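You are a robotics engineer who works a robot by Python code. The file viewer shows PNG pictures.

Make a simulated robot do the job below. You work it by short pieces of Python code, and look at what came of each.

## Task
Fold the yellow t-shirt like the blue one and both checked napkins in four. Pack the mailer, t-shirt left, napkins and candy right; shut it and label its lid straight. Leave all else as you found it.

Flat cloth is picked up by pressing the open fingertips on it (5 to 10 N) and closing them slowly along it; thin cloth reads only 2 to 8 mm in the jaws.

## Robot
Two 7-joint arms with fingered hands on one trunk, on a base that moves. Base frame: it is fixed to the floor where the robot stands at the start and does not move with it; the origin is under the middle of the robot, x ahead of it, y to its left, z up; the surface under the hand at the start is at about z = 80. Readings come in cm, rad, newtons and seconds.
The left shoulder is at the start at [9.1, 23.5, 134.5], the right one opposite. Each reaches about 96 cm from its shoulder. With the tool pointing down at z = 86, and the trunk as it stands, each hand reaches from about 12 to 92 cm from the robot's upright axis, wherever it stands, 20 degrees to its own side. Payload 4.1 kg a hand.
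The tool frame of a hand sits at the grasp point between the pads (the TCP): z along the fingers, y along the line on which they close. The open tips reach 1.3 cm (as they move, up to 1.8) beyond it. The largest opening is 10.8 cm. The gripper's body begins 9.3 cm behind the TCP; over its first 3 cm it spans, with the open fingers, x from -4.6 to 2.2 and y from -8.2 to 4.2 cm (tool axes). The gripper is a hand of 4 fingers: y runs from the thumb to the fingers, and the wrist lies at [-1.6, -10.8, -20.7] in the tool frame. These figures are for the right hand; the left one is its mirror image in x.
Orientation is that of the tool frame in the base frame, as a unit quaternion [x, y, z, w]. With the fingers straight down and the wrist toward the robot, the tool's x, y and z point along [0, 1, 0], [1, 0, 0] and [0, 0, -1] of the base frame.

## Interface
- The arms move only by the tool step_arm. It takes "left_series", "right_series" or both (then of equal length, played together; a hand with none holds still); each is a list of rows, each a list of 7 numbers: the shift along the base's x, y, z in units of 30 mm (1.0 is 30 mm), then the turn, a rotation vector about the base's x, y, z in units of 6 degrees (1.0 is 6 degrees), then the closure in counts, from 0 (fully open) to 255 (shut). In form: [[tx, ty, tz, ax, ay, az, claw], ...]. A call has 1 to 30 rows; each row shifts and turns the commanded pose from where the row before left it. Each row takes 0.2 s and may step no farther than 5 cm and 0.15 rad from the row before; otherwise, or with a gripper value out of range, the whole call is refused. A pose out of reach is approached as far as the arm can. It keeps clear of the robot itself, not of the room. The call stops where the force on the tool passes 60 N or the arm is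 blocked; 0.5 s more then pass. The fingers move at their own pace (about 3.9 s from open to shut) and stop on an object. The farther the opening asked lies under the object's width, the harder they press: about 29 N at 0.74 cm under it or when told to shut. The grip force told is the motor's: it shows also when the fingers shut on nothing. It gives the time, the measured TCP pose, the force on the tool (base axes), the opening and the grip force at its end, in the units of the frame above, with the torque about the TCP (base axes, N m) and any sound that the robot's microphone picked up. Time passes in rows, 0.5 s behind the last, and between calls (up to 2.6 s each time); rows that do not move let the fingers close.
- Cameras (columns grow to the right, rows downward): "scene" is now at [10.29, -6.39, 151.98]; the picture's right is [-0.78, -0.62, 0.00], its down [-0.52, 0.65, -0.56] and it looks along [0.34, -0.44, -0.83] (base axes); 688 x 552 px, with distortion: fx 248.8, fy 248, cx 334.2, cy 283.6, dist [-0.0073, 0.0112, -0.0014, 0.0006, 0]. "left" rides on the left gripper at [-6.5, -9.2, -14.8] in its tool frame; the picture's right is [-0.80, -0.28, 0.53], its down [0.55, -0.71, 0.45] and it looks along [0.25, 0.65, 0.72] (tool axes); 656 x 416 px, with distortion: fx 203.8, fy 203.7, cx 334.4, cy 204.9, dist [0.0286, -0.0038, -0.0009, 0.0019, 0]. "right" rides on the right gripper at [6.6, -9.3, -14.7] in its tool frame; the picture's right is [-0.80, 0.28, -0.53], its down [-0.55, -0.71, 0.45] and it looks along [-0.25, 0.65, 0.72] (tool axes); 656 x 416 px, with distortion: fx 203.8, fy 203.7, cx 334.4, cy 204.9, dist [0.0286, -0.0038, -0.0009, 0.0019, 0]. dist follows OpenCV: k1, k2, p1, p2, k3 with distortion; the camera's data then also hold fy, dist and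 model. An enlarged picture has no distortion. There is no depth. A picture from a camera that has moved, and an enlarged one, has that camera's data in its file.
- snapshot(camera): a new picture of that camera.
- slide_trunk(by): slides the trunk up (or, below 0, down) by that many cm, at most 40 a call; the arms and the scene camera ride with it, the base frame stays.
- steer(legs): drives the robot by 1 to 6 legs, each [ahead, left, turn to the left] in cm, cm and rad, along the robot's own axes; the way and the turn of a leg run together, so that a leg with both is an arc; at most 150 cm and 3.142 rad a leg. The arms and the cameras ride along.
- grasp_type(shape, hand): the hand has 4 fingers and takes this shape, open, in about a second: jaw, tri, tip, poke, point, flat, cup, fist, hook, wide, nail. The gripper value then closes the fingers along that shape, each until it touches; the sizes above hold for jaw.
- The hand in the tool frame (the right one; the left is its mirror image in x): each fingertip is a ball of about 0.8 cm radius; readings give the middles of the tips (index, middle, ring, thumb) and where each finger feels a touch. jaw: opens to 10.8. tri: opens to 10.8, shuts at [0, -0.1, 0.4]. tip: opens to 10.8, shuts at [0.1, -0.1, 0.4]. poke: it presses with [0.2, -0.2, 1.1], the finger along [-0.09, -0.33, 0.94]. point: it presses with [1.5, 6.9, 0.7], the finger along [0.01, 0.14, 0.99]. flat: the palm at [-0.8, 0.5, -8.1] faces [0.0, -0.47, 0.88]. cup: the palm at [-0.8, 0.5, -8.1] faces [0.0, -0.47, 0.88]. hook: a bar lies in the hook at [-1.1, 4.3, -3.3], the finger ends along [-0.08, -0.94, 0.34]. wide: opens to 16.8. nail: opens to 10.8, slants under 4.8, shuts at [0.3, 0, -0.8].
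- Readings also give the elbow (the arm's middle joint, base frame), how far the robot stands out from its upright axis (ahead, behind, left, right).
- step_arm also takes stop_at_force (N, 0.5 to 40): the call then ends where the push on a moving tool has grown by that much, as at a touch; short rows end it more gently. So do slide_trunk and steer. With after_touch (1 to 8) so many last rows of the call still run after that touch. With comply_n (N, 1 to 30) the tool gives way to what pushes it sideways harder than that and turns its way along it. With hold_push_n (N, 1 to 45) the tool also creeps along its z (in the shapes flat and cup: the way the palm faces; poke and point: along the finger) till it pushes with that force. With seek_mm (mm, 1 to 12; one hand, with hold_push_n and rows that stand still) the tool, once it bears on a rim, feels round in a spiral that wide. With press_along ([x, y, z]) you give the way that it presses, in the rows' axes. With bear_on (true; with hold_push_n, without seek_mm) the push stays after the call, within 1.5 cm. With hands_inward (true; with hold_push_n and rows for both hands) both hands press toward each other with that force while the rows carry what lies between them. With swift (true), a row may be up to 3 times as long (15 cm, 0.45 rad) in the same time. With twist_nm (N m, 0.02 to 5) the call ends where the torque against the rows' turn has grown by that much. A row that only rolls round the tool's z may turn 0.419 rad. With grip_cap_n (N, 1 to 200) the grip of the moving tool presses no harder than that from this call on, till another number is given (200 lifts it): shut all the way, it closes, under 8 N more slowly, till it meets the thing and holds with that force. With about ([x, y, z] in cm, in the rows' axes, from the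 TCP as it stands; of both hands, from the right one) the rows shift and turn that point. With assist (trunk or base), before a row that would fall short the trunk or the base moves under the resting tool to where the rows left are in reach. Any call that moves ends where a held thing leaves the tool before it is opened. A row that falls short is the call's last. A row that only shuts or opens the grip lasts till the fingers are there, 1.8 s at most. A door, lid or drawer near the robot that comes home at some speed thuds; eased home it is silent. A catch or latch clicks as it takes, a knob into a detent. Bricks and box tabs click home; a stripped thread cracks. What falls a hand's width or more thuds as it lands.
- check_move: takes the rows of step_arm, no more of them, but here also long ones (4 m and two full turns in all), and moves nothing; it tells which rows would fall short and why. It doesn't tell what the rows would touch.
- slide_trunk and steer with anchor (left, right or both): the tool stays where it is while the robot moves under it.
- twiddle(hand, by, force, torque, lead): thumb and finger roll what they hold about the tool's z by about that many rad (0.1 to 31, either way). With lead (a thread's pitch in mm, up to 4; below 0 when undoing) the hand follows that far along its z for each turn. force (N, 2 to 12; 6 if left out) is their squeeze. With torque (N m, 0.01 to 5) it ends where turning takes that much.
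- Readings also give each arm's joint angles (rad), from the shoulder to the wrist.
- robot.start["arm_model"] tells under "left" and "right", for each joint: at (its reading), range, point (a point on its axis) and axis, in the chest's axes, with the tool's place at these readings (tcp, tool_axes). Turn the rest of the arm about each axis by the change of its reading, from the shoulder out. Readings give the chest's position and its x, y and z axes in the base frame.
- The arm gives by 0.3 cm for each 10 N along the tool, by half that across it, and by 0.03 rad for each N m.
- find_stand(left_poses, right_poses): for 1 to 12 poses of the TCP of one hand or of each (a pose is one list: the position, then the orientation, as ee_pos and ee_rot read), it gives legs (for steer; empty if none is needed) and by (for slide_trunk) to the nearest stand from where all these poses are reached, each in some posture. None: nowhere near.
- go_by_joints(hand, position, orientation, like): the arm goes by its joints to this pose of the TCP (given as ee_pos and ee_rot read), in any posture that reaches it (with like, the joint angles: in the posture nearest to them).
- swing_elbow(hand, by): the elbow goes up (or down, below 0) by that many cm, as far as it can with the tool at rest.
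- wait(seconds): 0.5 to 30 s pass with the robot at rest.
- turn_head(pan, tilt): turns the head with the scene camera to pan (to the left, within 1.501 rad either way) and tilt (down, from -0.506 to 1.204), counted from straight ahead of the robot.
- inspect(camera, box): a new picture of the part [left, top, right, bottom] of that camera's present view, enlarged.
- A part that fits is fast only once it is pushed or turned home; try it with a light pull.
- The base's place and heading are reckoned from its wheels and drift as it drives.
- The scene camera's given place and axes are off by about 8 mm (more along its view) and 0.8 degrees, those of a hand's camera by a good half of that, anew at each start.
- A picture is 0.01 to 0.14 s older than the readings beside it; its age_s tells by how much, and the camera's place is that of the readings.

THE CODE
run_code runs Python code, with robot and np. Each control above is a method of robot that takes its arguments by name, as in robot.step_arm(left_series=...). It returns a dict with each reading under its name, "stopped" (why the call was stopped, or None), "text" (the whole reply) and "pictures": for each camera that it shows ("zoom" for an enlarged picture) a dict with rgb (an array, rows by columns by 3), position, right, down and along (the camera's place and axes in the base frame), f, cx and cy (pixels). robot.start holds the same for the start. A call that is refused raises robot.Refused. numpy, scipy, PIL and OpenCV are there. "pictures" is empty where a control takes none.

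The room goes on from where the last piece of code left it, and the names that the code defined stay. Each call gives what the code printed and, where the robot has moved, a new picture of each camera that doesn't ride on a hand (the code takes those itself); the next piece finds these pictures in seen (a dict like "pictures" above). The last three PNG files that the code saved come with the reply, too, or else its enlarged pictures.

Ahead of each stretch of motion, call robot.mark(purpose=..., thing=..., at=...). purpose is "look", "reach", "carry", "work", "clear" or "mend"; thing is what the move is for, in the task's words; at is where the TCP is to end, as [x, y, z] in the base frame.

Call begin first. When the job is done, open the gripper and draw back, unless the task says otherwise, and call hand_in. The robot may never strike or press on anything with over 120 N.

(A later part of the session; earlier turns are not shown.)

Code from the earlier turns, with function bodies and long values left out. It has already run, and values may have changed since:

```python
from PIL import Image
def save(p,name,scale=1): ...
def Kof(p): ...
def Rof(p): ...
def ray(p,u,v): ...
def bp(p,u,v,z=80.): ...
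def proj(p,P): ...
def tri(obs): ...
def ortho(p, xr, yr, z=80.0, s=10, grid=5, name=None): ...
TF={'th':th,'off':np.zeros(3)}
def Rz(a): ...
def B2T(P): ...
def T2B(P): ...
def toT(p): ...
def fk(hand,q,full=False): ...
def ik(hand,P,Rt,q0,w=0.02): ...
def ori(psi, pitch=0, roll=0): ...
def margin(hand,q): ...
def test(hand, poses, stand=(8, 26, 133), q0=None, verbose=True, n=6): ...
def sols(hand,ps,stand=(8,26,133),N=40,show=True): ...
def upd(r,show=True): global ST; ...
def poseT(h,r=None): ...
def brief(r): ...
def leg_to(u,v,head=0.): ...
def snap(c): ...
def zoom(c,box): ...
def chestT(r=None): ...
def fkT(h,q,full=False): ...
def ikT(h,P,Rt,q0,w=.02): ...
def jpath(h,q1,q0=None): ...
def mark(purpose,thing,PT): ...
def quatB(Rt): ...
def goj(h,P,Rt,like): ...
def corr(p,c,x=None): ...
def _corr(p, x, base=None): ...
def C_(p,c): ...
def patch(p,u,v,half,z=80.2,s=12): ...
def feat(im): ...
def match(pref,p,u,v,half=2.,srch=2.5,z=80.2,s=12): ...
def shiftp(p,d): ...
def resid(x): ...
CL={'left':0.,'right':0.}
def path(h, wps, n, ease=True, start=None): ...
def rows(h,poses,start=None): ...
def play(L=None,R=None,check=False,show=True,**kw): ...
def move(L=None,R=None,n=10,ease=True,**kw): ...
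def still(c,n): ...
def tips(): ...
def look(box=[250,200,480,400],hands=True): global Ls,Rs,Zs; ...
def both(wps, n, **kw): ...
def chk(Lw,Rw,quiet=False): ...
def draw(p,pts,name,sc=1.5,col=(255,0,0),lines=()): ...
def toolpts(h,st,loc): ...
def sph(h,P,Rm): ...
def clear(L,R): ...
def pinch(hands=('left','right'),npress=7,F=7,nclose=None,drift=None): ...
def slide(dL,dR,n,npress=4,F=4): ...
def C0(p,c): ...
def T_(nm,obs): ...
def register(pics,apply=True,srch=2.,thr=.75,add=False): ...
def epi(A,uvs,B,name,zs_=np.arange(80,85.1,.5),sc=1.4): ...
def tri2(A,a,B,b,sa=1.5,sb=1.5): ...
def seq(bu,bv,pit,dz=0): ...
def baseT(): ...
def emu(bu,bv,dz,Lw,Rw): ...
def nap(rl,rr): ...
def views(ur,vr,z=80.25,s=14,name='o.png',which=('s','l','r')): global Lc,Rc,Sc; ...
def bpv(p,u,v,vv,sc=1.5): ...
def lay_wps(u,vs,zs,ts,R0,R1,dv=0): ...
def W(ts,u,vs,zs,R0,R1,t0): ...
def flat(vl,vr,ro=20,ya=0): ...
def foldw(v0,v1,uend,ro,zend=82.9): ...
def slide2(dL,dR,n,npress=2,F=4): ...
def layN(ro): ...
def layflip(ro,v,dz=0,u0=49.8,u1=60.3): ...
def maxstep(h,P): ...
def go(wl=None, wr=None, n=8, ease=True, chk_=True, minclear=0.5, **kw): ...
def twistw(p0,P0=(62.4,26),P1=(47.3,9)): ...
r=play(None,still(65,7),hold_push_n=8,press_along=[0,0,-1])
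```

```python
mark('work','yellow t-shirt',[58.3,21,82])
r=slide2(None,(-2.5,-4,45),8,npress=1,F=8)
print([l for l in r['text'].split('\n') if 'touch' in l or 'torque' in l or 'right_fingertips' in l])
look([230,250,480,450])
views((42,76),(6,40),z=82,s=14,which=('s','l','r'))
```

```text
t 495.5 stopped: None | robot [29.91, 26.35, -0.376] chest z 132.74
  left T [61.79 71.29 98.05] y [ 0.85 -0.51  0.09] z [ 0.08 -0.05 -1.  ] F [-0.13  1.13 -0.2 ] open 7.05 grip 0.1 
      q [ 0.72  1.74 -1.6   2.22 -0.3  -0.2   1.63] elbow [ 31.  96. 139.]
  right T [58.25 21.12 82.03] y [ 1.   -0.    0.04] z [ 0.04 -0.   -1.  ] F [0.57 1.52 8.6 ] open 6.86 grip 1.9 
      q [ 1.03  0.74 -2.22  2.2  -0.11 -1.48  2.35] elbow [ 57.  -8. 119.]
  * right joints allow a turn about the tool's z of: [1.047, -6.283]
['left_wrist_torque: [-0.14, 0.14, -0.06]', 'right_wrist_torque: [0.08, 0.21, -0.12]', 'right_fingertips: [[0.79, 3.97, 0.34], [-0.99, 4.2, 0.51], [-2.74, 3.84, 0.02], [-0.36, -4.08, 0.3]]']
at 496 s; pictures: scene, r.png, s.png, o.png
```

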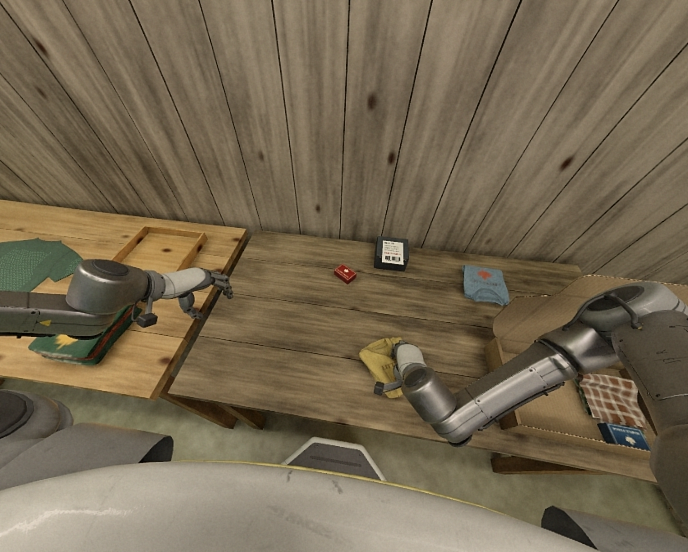

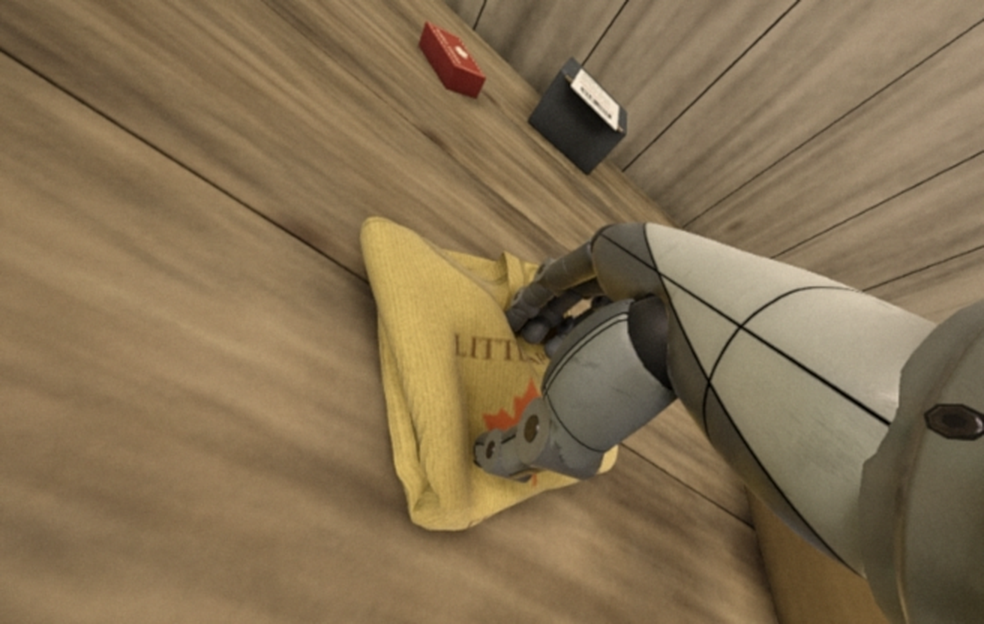

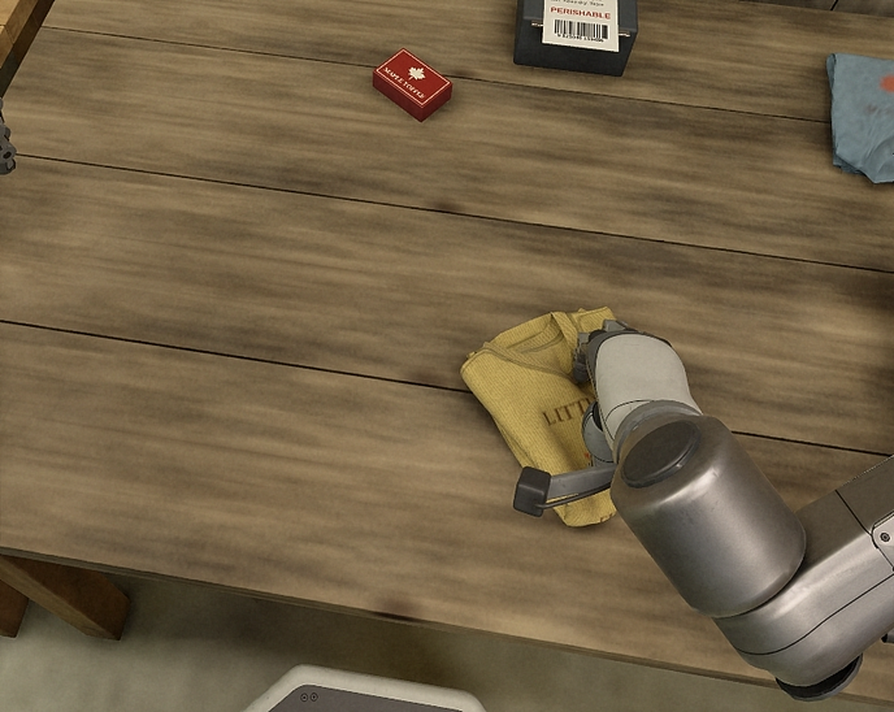

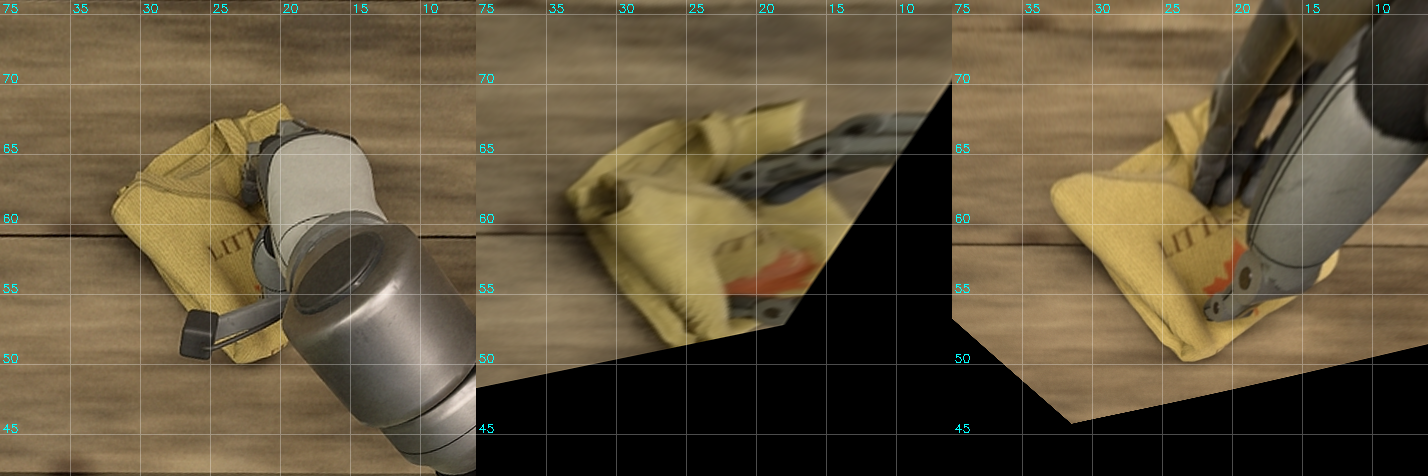

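```python
mark('work','yellow t-shirt',[49,10,82])
r=slide2(None,(-9.2,-11.1,125),22,npress=0,F=6.5)
print([l for l in r['text'].split('\n') if 'touch' in l or 'torque' in l or 'right_fingertips' in l])
look([280,290,500,480])
views((32,66),(-6,28),z=82,s=14,which=('s','r'))
```

```text
t 498.8 stopped: None | robot [29.91, 26.35, -0.376] chest z 132.74
  left T [61.77 71.24 98.09] y [ 0.85 -0.51  0.09] z [ 0.08 -0.05 -1.  ] F [ 0.04  0.98 -0.4 ] open 7.05 grip 0.0 
      q [ 0.72  1.74 -1.59  2.22 -0.3  -0.2   1.63] elbow [ 31.  96. 139.]
  right T [52.87 14.08 82.  ] y [0.25 0.97 0.04] z [ 0.02  0.04 -1.  ] F [-1.58  0.98  8.2 ] open 5.33 grip 0.0 
      q [ 1.    1.17 -2.04  1.92 -1.48 -0.05  2.37] elbow [ 49. -20. 127.]
  * right hand out of reach, approached as far as the arm can: row 13 (row 13: the arm can't take that pose from this posture; short by 0.2 cm and 0.035 rad)
  * right joints allow a turn about the tool's z of: [0.0, 0.0]
['left_wrist_torque: [-0.26, 0.1, -0.13]', 'right_wrist_torque: [-0.15, -0.1, -0.14]', 'right_fingertips: [[0.87, 3.36, 0.53], [-1.03, 3.39, 0.51], [-2.66, 2.82, 0.13], [-0.27, -3.5, 0.27]]']
at 499 s; pictures: scene, r.png, s.png, o.png
```

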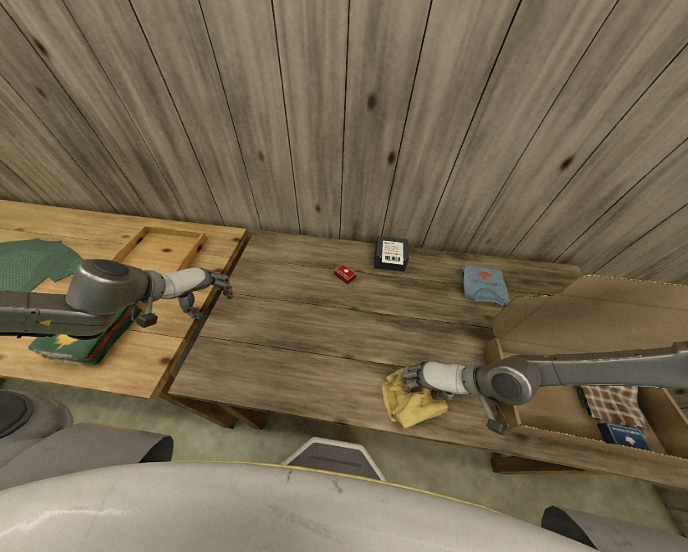

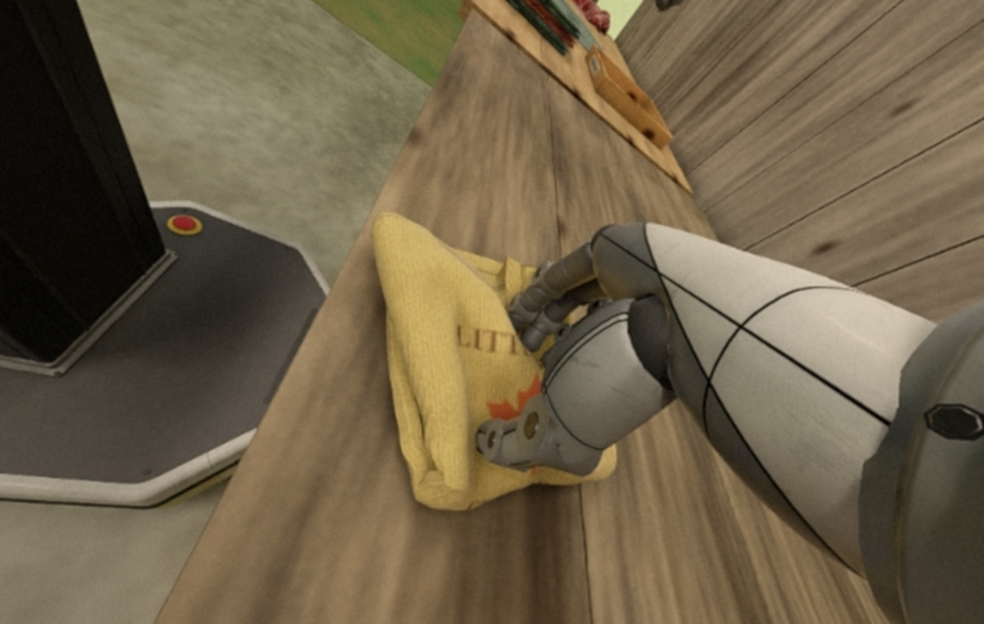

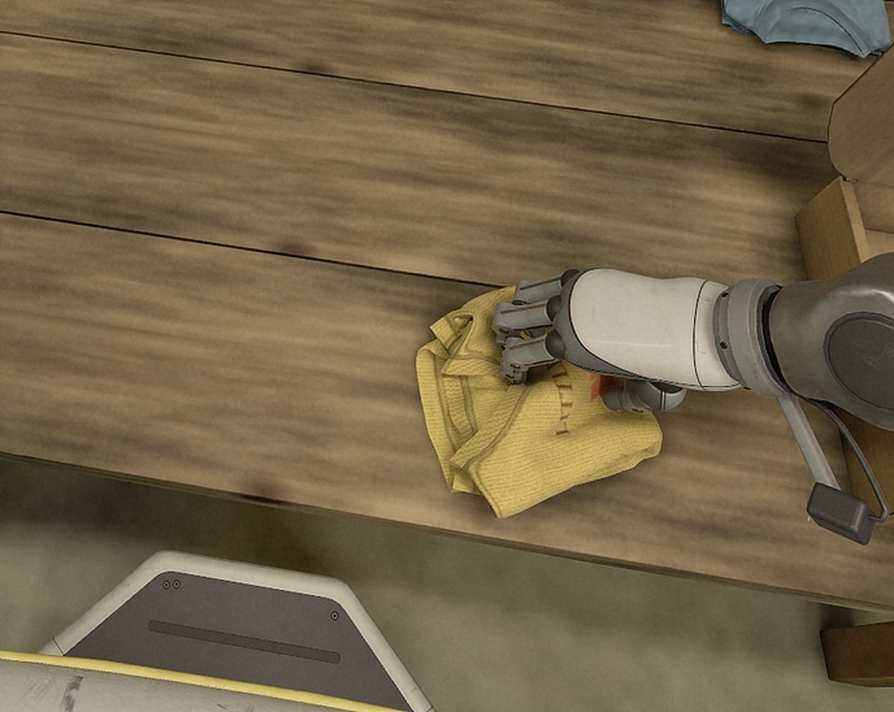

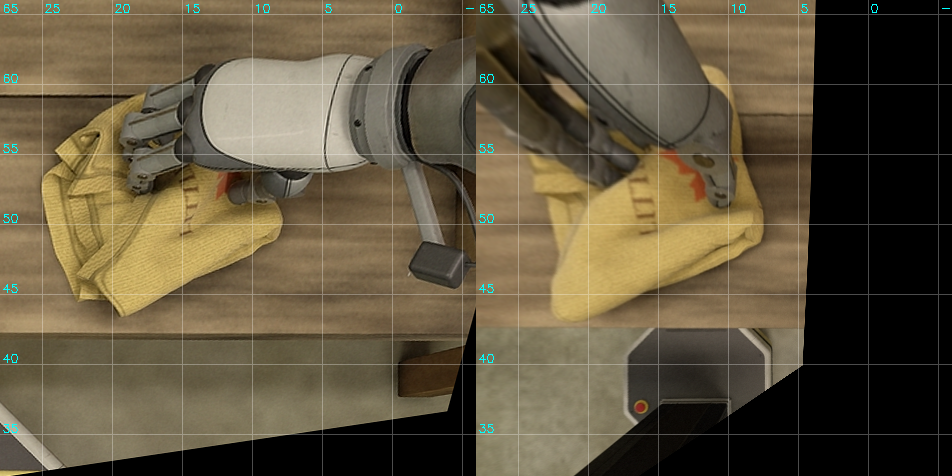

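```python
mark('work','yellow t-shirt',[52.9,14.1,82.4])
r=play(None,[[0,0,.05,0,0,0,55]]*3+still(55,2))
print([l for l in r['text'].split('\n') if 'touch' in l or 'torque' in l or 'right_fingertips' in l])
look([280,290,500,480])
views((32,66),(-6,28),z=82,s=14,which=('s','r'))
```

```text
t 501.5 stopped: None | robot [29.91, 26.35, -0.376] chest z 133.06
  left T [61.87 71.24 98.05] y [ 0.85 -0.51  0.09] z [ 0.08 -0.05 -1.  ] F [ 0.06 -0.41  0.7 ] open 7.05 grip 0.1 
      q [ 0.7   1.74 -1.58  2.21 -0.32 -0.2   1.64] elbow [ 31.  96. 139.]
  right T [52.81 14.24 82.24] y [0.25 0.97 0.04] z [ 0.01  0.04 -1.  ] F [-1.   -1.26  1.  ] open 8.14 grip 3.8 
      q [ 0.91  1.19 -1.87  1.92 -1.71  0.06  2.57] elbow [ 47. -21. 126.]
  * right joints allow a turn about the tool's z of: [0.0, 0.0]
['left_wrist_torque: [0.29, 0.09, -0.01]', 'right_wrist_torque: [-0.07, -0.09, -0.16]', 'right_fingertips: [[0.88, 4.19, 0.48], [-1.0, 4.8, 0.48], [-2.64, 4.38, 0.02], [-0.48, -4.43, 0.45]]']
at 502 s; pictures: scene, r.png, s.png, o.png
```

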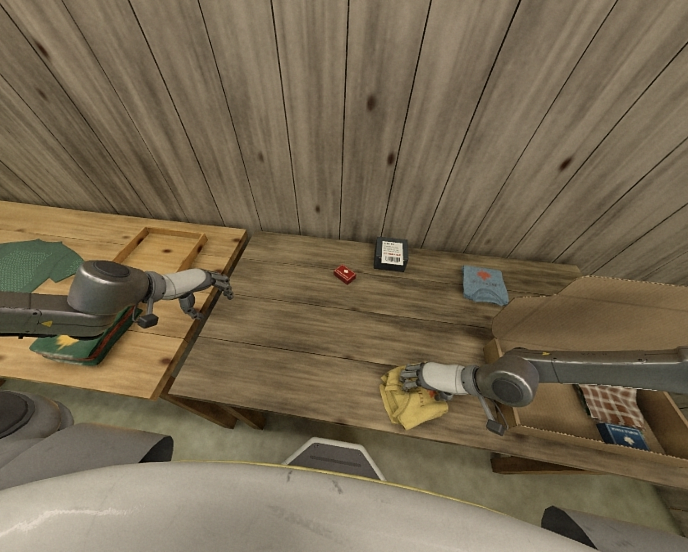

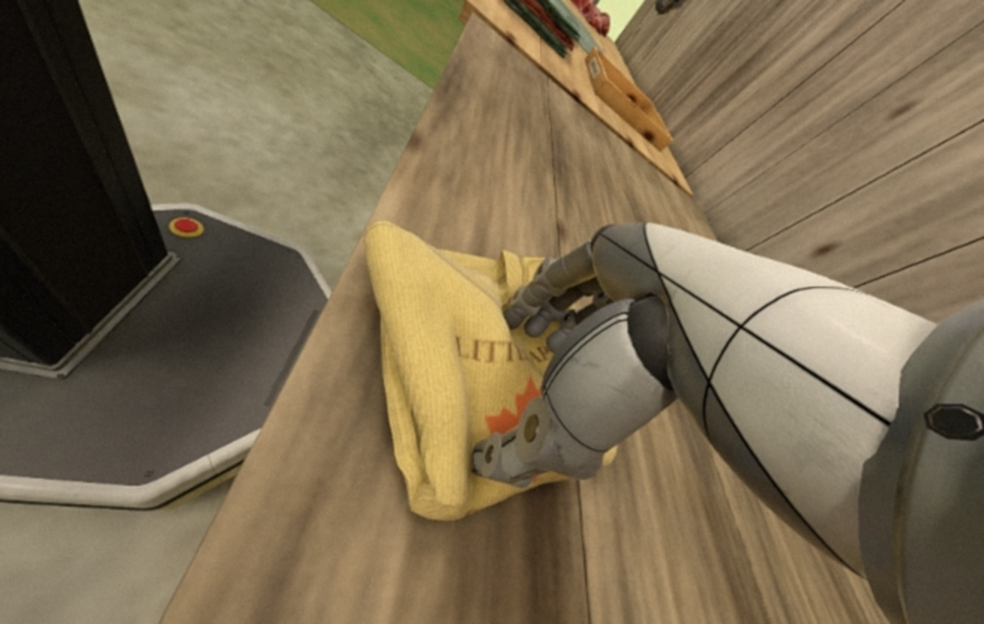

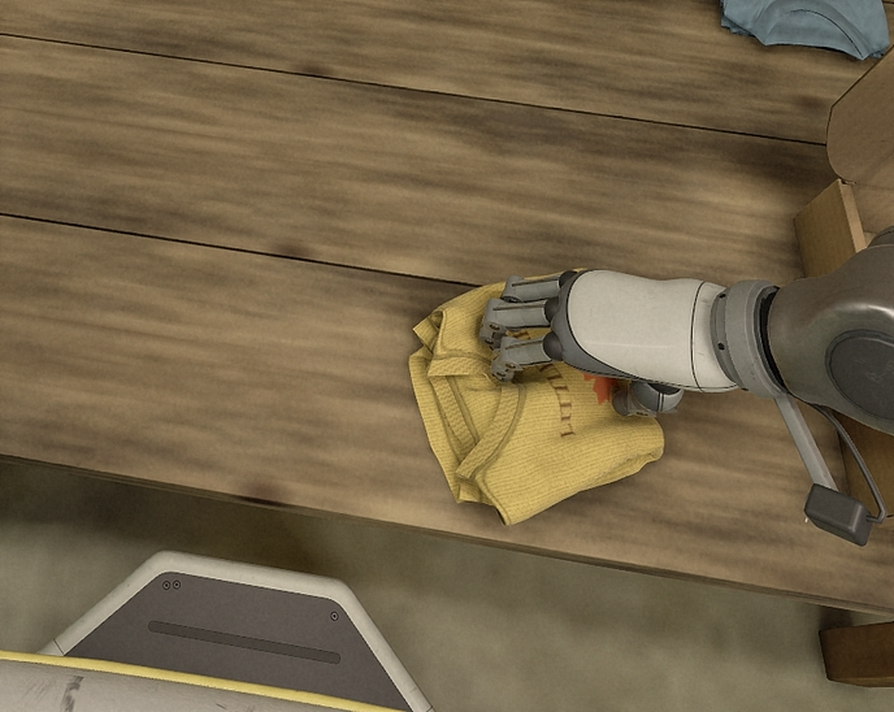

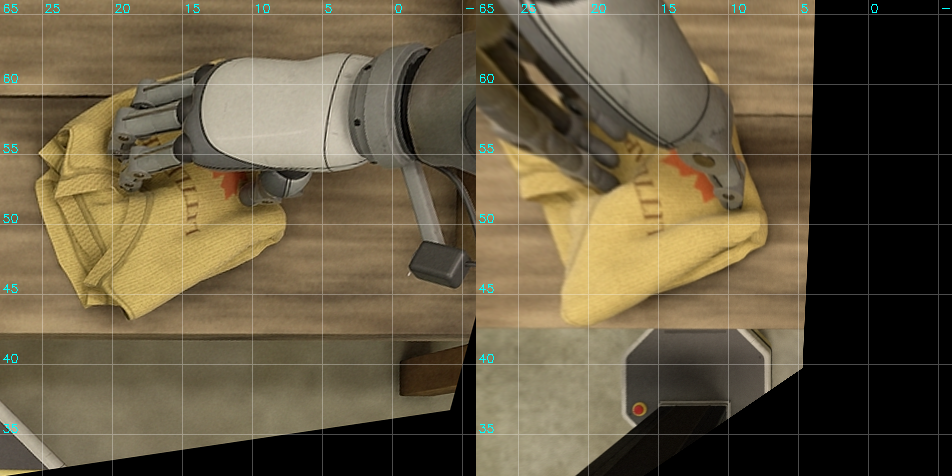

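```python
def sl_rows(h,d,n,npress=0):
    s=np.arange(n+1)/n;s=.5*s+.5*(.5-.5*np.cos(np.pi*s));dB=Rz(TF['th'])@np.array(list(d[:2])+[0.])/3
    return still(CL[h],npress)+[[float(x) for x in dB*ds]+[0,0,float(d[2]/6*ds),int(CL[h])] for ds in np.diff(s)]
for d in ((-2.2,-2.6,35),(-5.2,-5.2,70),(-5.2,0,70),(-5.2,5,70)):
    print(d,robot.check_move(right_series=sl_rows('right',d,14))['text'].split('\n')[:3])
```

```text
(-2.2, -2.6, 35) ['every row is in reach', 'right fingertips at the last pose, as now bent (base frame): [[50.6, -2.9, 81.9], [52.5, -2.4, 82.0], [54.2, -2.9, 82.4], [51.8, -11.6, 81.7]]']
(-5.2, -5.2, 70) ['every row is in reach', 'right fingertips at the last pose, as now bent (base frame): [[44.6, -5.4, 81.9], [45.8, -3.9, 82.0], [47.5, -3.4, 82.4], [50.5, -11.8, 81.7]]']
(-5.2, 0, 70) ['every row is in reach', 'right fingertips at the last pose, as now bent (base frame): [[46.5, -0.6, 81.9], [47.8, 1.0, 82.0], [49.5, 1.5, 82.4], [52.5, -7.0, 81.7]]']
(-5.2, 5, 70) ['every row is in reach', 'right fingertips at the last pose, as now bent (base frame): [[48.4, 4.1, 81.9], [49.7, 5.6, 82.0], [51.4, 6.1, 82.4], [54.3, -2.3, 81.7]]']
at 502 s; pictures: scene
```

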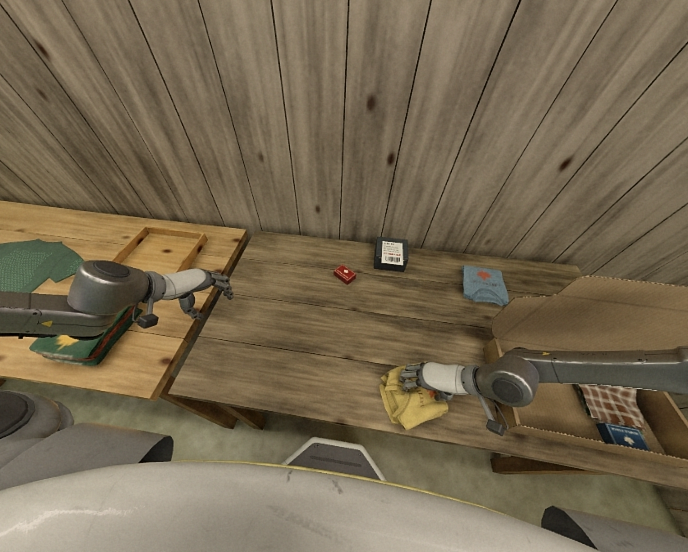

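```python
mark('work','yellow t-shirt',[51,11,82])
r=play(None,sl_rows('right',(-1.8,-3.2,70),14,3),hold_push_n=5.5,press_along=[0,0,-1],grip_cap_n=200)
print([l for l in r['text'].split('\n') if 'touch' in l or 'torque' in l or 'right_fingertips' in l])
look([280,290,500,480])
views((32,66),(-6,28),z=82,s=14,which=('s','r'))
```

```text
t 503.7 stopped: None | robot [29.91, 26.35, -0.376] chest z 133.05
  left T [61.84 71.31 98.02] y [ 0.85 -0.51  0.09] z [ 0.08 -0.05 -1.  ] F [ 0.8  -0.65  0.6 ] open 7.05 grip 0.0 
      q [ 0.7   1.74 -1.58  2.22 -0.32 -0.2   1.64] elbow [ 31.  96. 139.]
  right T [52.   13.56 82.05] y [-0.09  0.99  0.04] z [ 0.    0.04 -1.  ] F [0.37 0.15 4.  ] open 7.51 grip 0.5 
      q [ 1.44  0.84 -2.54  1.85 -2.06 -0.33  3.02] elbow [ 60.  -8. 133.]
  * right hand out of reach, approached as far as the arm can: row 8 (row 8: joint 3, 7 at its end (1 is at the shoulder); short by 0.1 cm and 0.035 rad)
  * right joints allow a turn about the tool's z of: [0.349, 0.0]
['left_wrist_torque: [0.11, 0.18, -0.08]', 'right_wrist_torque: [-0.03, 0.12, -0.04]', 'right_fingertips: [[0.77, 4.1, 0.49], [-1.0, 4.35, 0.49], [-2.73, 3.8, -0.03], [-0.49, -4.47, 0.36]]']
at 504 s; pictures: scene, r.png, s.png, o.png
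```

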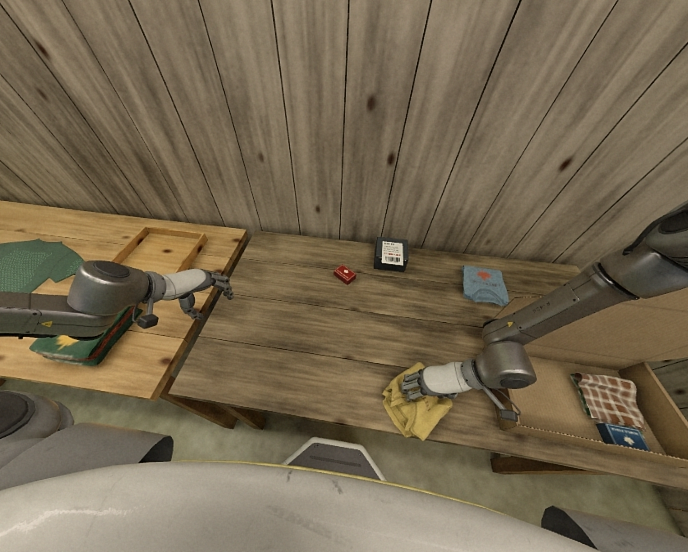

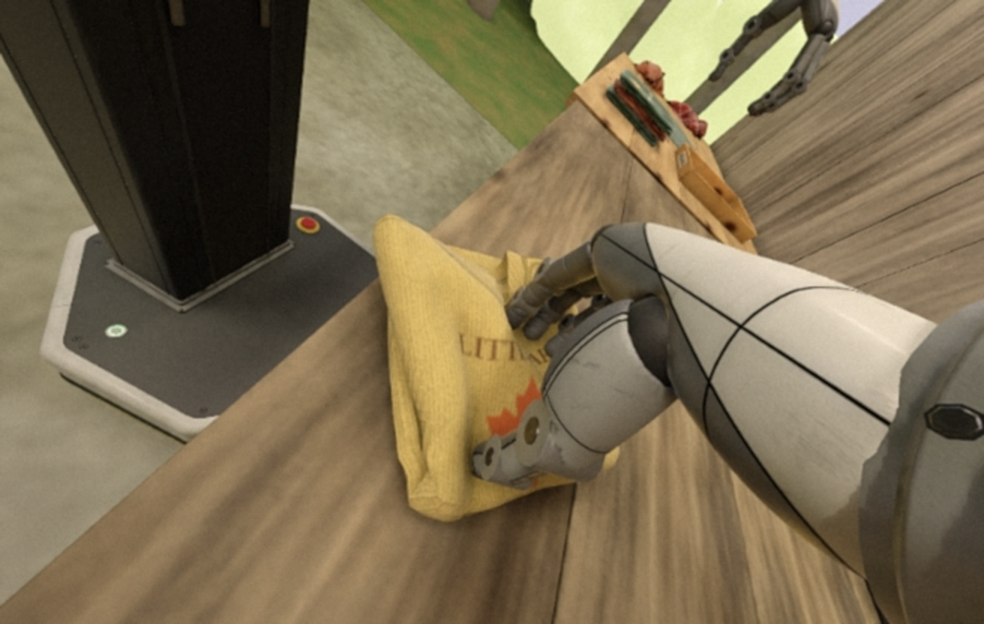

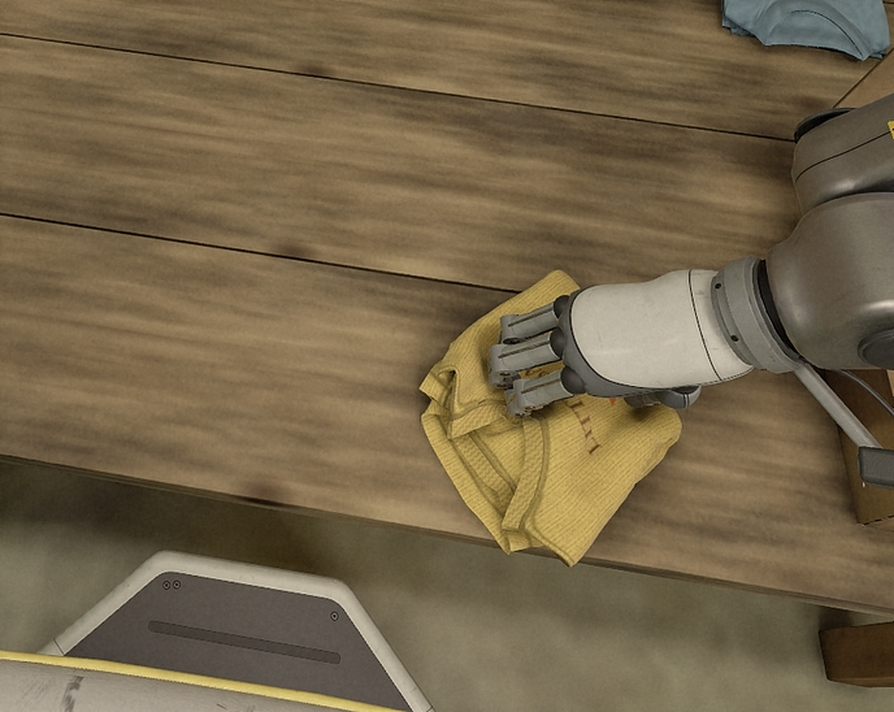

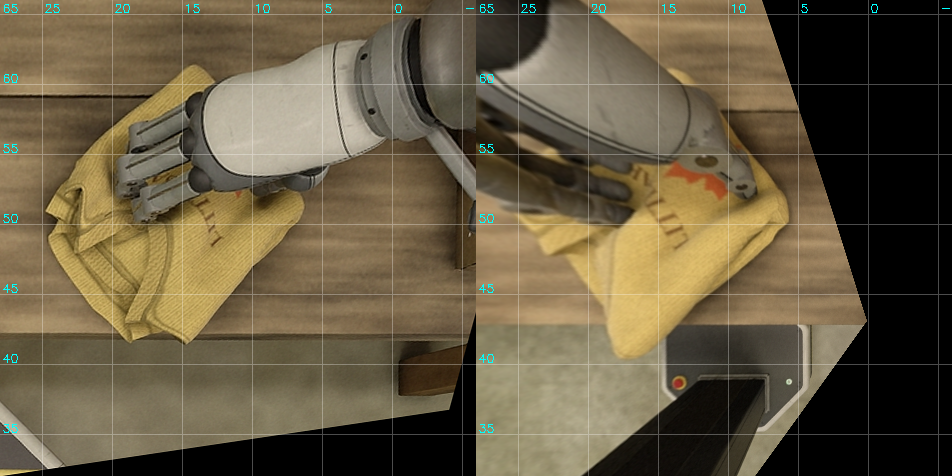

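```python
mark('reach','yellow t-shirt',[52,14.5,88])
r=go(None,[(.25,[52,13.8,86.5],ori(88,2,0),55),(1,[52,14.8,88.5],ori(8,1.5,0),55)],n=14)
look([280,290,500,480])
views((32,66),(-2,32),z=82,s=14,which=('s','l','r'))
```

```text
rows 17 clear 48.2
t 508.6 stopped: None | robot [29.91, 26.35, -0.376] chest z 133.12
  left T [61.82 71.23 98.06] y [ 0.85 -0.51  0.09] z [ 0.08 -0.05 -1.  ] F [ 0.65 -0.28  1.3 ] open 7.05 grip 0.0 
      q [ 0.7   1.74 -1.58  2.21 -0.32 -0.2   1.65] elbow [ 31.  96. 139.]
  right T [52.22 14.58 88.33] y [0.99 0.14 0.03] z [ 0.03  0.01 -1.  ] F [-0.45  1.11  0.4 ] open 8.37 grip 0.2 
      q [ 0.83  1.09 -2.13  2.44 -0.39 -1.38  2.03] elbow [ 47. -19. 121.]
  * right joints allow a turn about the tool's z of: [0.698, -5.934]
at 509 s; pictures: scene, r.png, s.png, o.png
```

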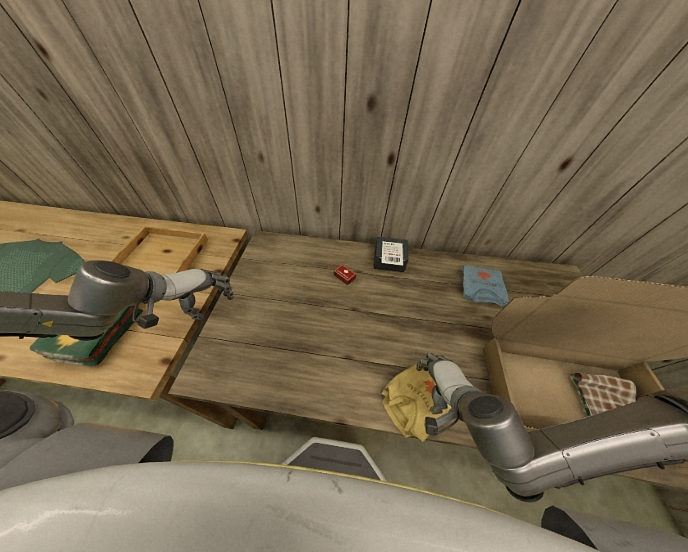

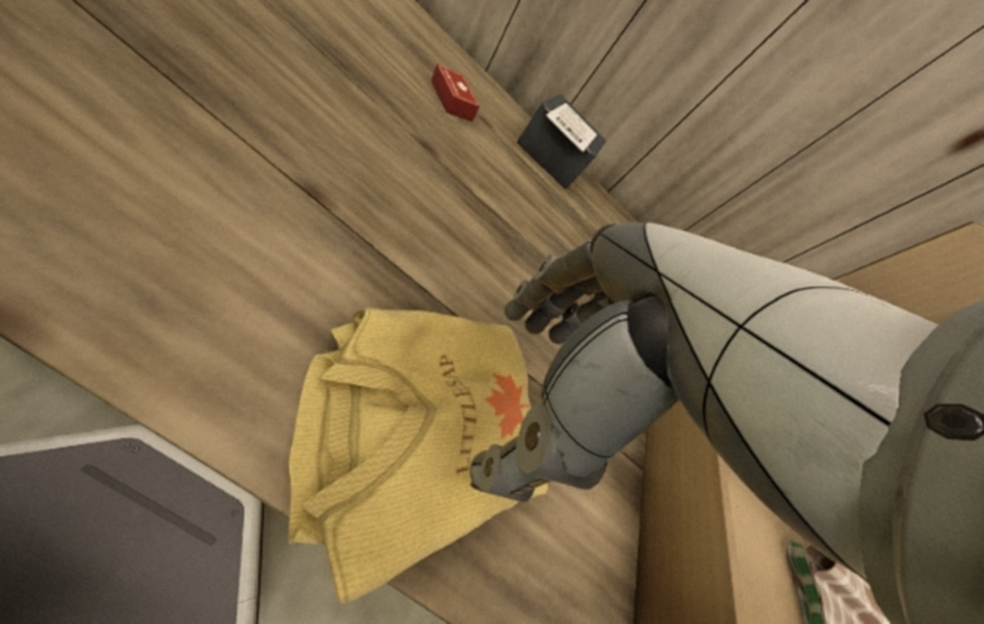

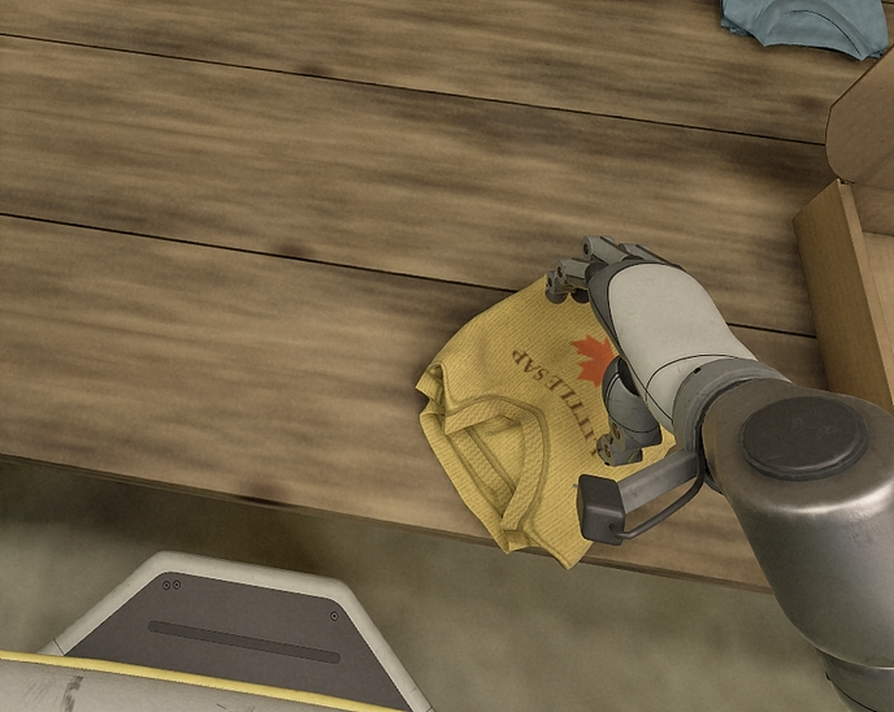

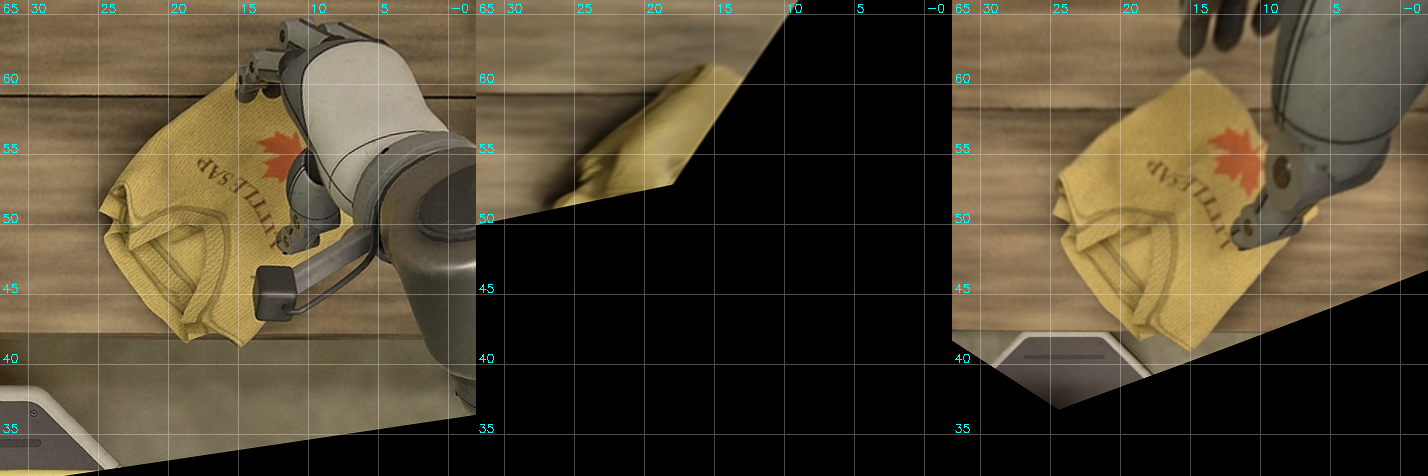

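```python
Z=zoom('right',[170,185,390,415]);save(Z,'z.png',1.3)
Z2=zoom('scene',[372,355,462,445]);save(Z2,'z2.png',1.3)
Image.fromarray(np.hstack([ortho(C_(Z2,'scene'),(38,64),(3,29),z=82,s=26,grid=5),ortho(C_(Z,'right'),(38,64),(3,29),z=82,s=26,grid=5)])).save('o.png')
```

```text
at 509 s; pictures: z.png, z2.png, o.png
```

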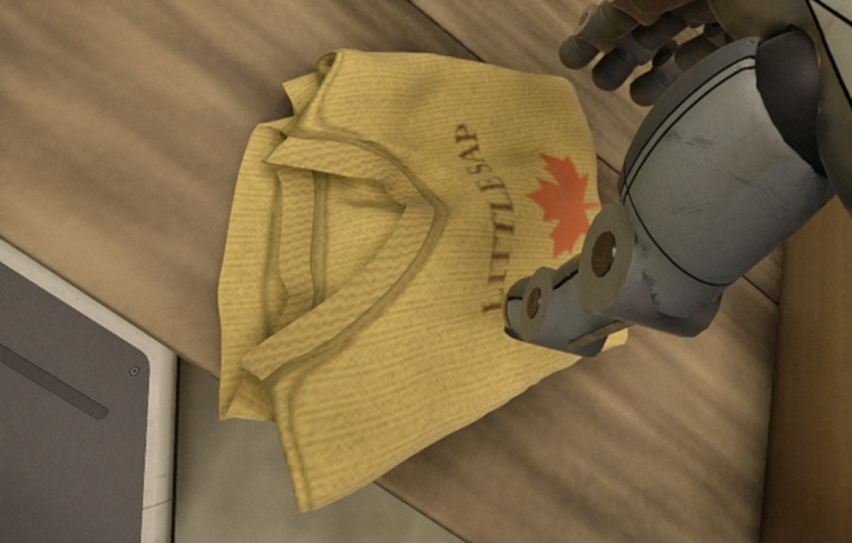

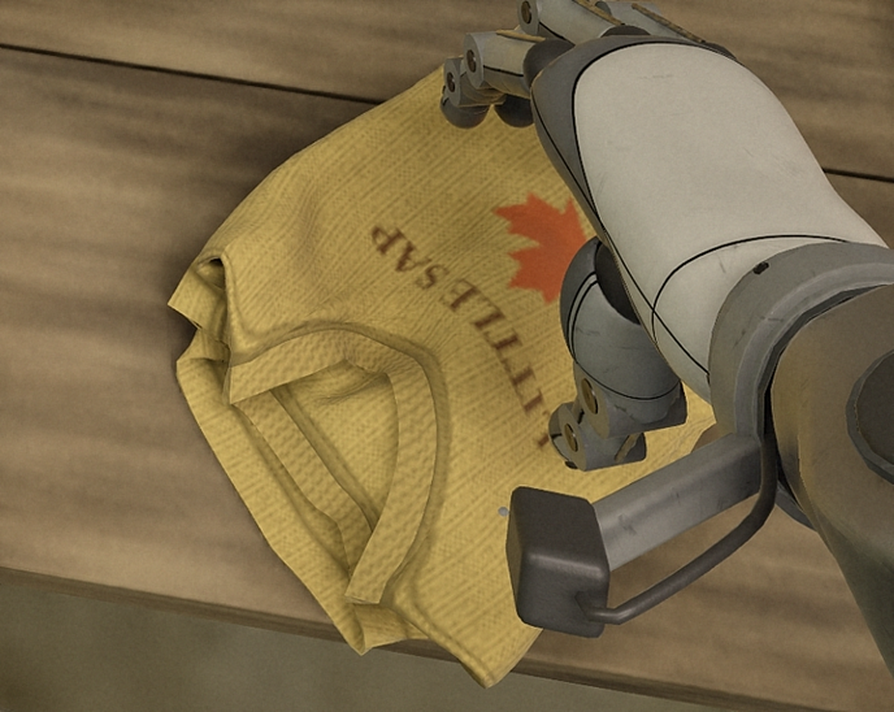

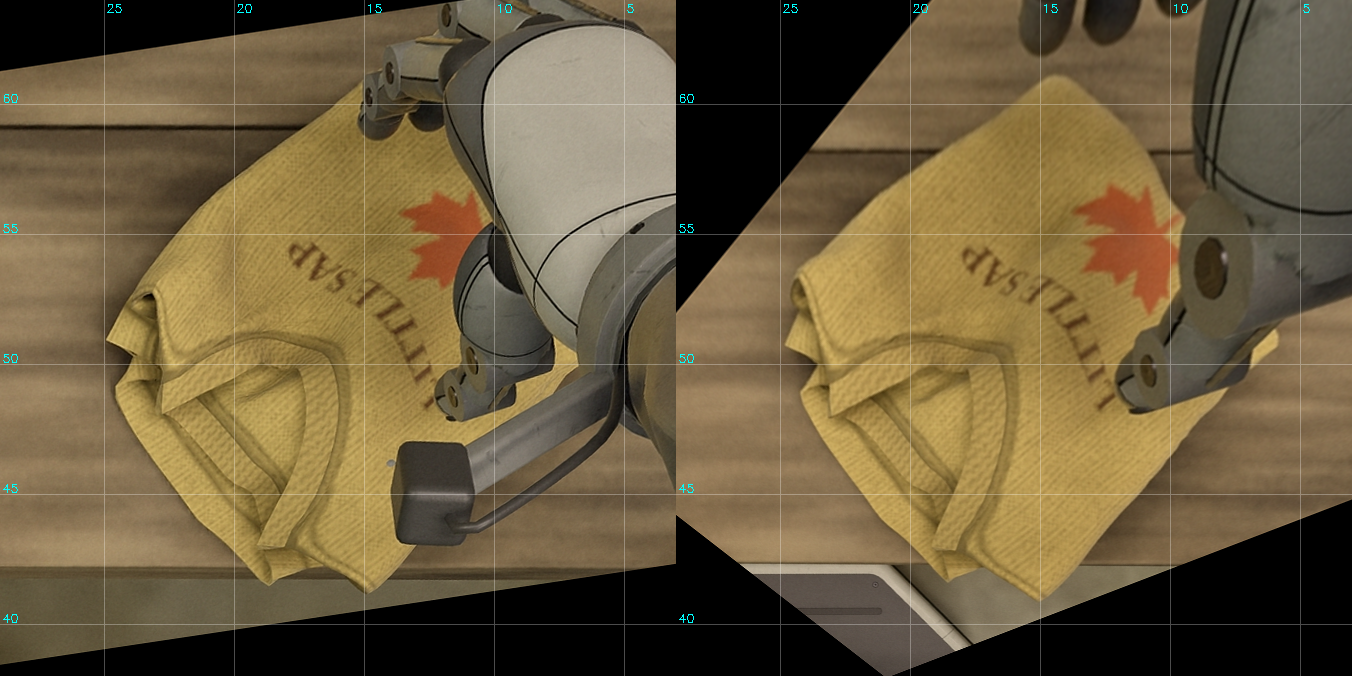

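```python
def plan_shirt(vc,vb=-16.3):
    Lw=[([33,vc+8,84],ori(0,60,-20)),([41.3,vc+3.9,81.4],ori(0,60,-20)),([42,vc+3.9,100],ori(0,20,-20)),([66,vb+3.9,103],ori(0,0,-20)),([66,vb+3.9,96],ori(0,0,-20)),([54,vb+3.9,84],ori(0,10,-20))]
    Rw=[([33,vc-8,84],ori(0,60,20)),([41.3,vc-3.9,81.4],ori(0,60,20)),([42,vc-3.9,100],ori(0,20,20)),([66,vb-3.9,103],ori(0,0,20)),([66,vb-3.9,96],ori(0,0,20)),([54,vb-3.9,84],ori(0,10,20))]
    return Lw,Rw
for vc in (9,13):
  for bu,bv in((-1,0),(-1,3),(2,0),(-4,2)):
    print(vc,bu,bv);Lw,Rw=plan_shirt(vc);emu(bu,bv,0,Lw,None);emu(bu,bv,0,None,Rw)
```

```text
9 -1 0
    every row is in reach
    every row is in reach
9 -1 3
    every row is in reach
    every row is in reach
9 2 0
    every row is in reach
    every row is in reach
9 -4 2
    every row is in reach
    every row is in reach
13 -1 0
    every row is in reach
    every row is in reach
13 -1 3
    every row is in reach
    every row is in reach
13 2 0
    every row is in reach
    every row is in reach
13 -4 2
    every row is in reach
    every row is in reach
at 509 s; pictures: scene
```

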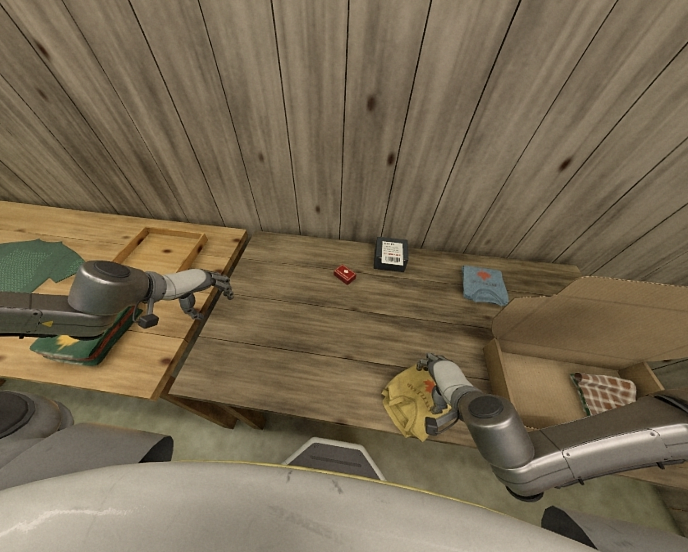

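```python
mark('reach','yellow t-shirt',[51.6,15,82.3])
r=go(None,[(1,[51.6,15.0,82.3],ori(6,.8,0),55)],n=5)
mark('work','yellow t-shirt',[47.6,13,82])
r=play(None,sl_rows('right',(-4,-2,49),11,4),hold_push_n=5.5,press_along=[0,0,-1])
print([l for l in r['text'].split('\n') if 'touch' in l or 'torque' in l or 'right_fingertips' in l])
look([340,330,490,470])
views((32,62),(-2,28),z=82,s=16,which=('s','r'))
```

```text
rows 5 clear 48.5
t 510.1 stopped: None | robot [29.91, 26.35, -0.376] chest z 133.1
  left T [61.84 71.25 98.05] y [ 0.85 -0.51  0.09] z [ 0.08 -0.05 -1.  ] F [ 0.61 -0.18  1.5 ] open 7.05 grip 0.1 
      q [ 0.7   1.74 -1.58  2.21 -0.32 -0.2   1.65] elbow [ 31.  96. 139.]
  right T [51.63 14.98 82.37] y [0.99 0.1  0.01] z [ 0.01 -0.   -1.  ] F [-1.36 -0.11  2.8 ] open 8.37 grip 0.0 
      q [ 0.77  0.99 -2.12  2.29 -0.39 -1.37  2.11] elbow [ 47. -17. 118.]
  * right joints allow a turn about the tool's z of: [0.873, -6.109]
t 513.6 stopped: None | robot [29.91, 26.35, -0.376] chest z 133.1
  left T [61.81 71.24 98.06] y [ 0.85 -0.51  0.09] z [ 0.08 -0.05 -1.  ] F [ 0.61 -0.18  1.4 ] open 7.05 grip 0.1 
      q [ 0.7   1.74 -1.59  2.21 -0.32 -0.2   1.64] elbow [ 31.  96. 139.]
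  right T [47.67 12.95 82.1 ] y [0.58 0.82 0.02] z [ 0.01  0.01 -1.  ] F [0.33 1.32 6.  ] open 8.81 grip 0.0 
      q [ 0.91  1.19 -2.27  2.14 -0.84 -0.59  1.83] elbow [ 46. -21. 125.]
  * right joints allow a turn about the tool's z of: [1.745, -5.061]
['left_wrist_torque: [0.21, 0.23, -0.04]', 'right_wrist_torque: [-0.16, 0.08, -0.21]', 'right_fingertips: [[0.93, 4.99, 0.49], [-0.94, 4.95, 0.4], [-2.73, 5.03, -0.03], [-0.56, -5.03, 0.35]]']
at 514 s; pictures: scene, r.png, s.png, o.png
```

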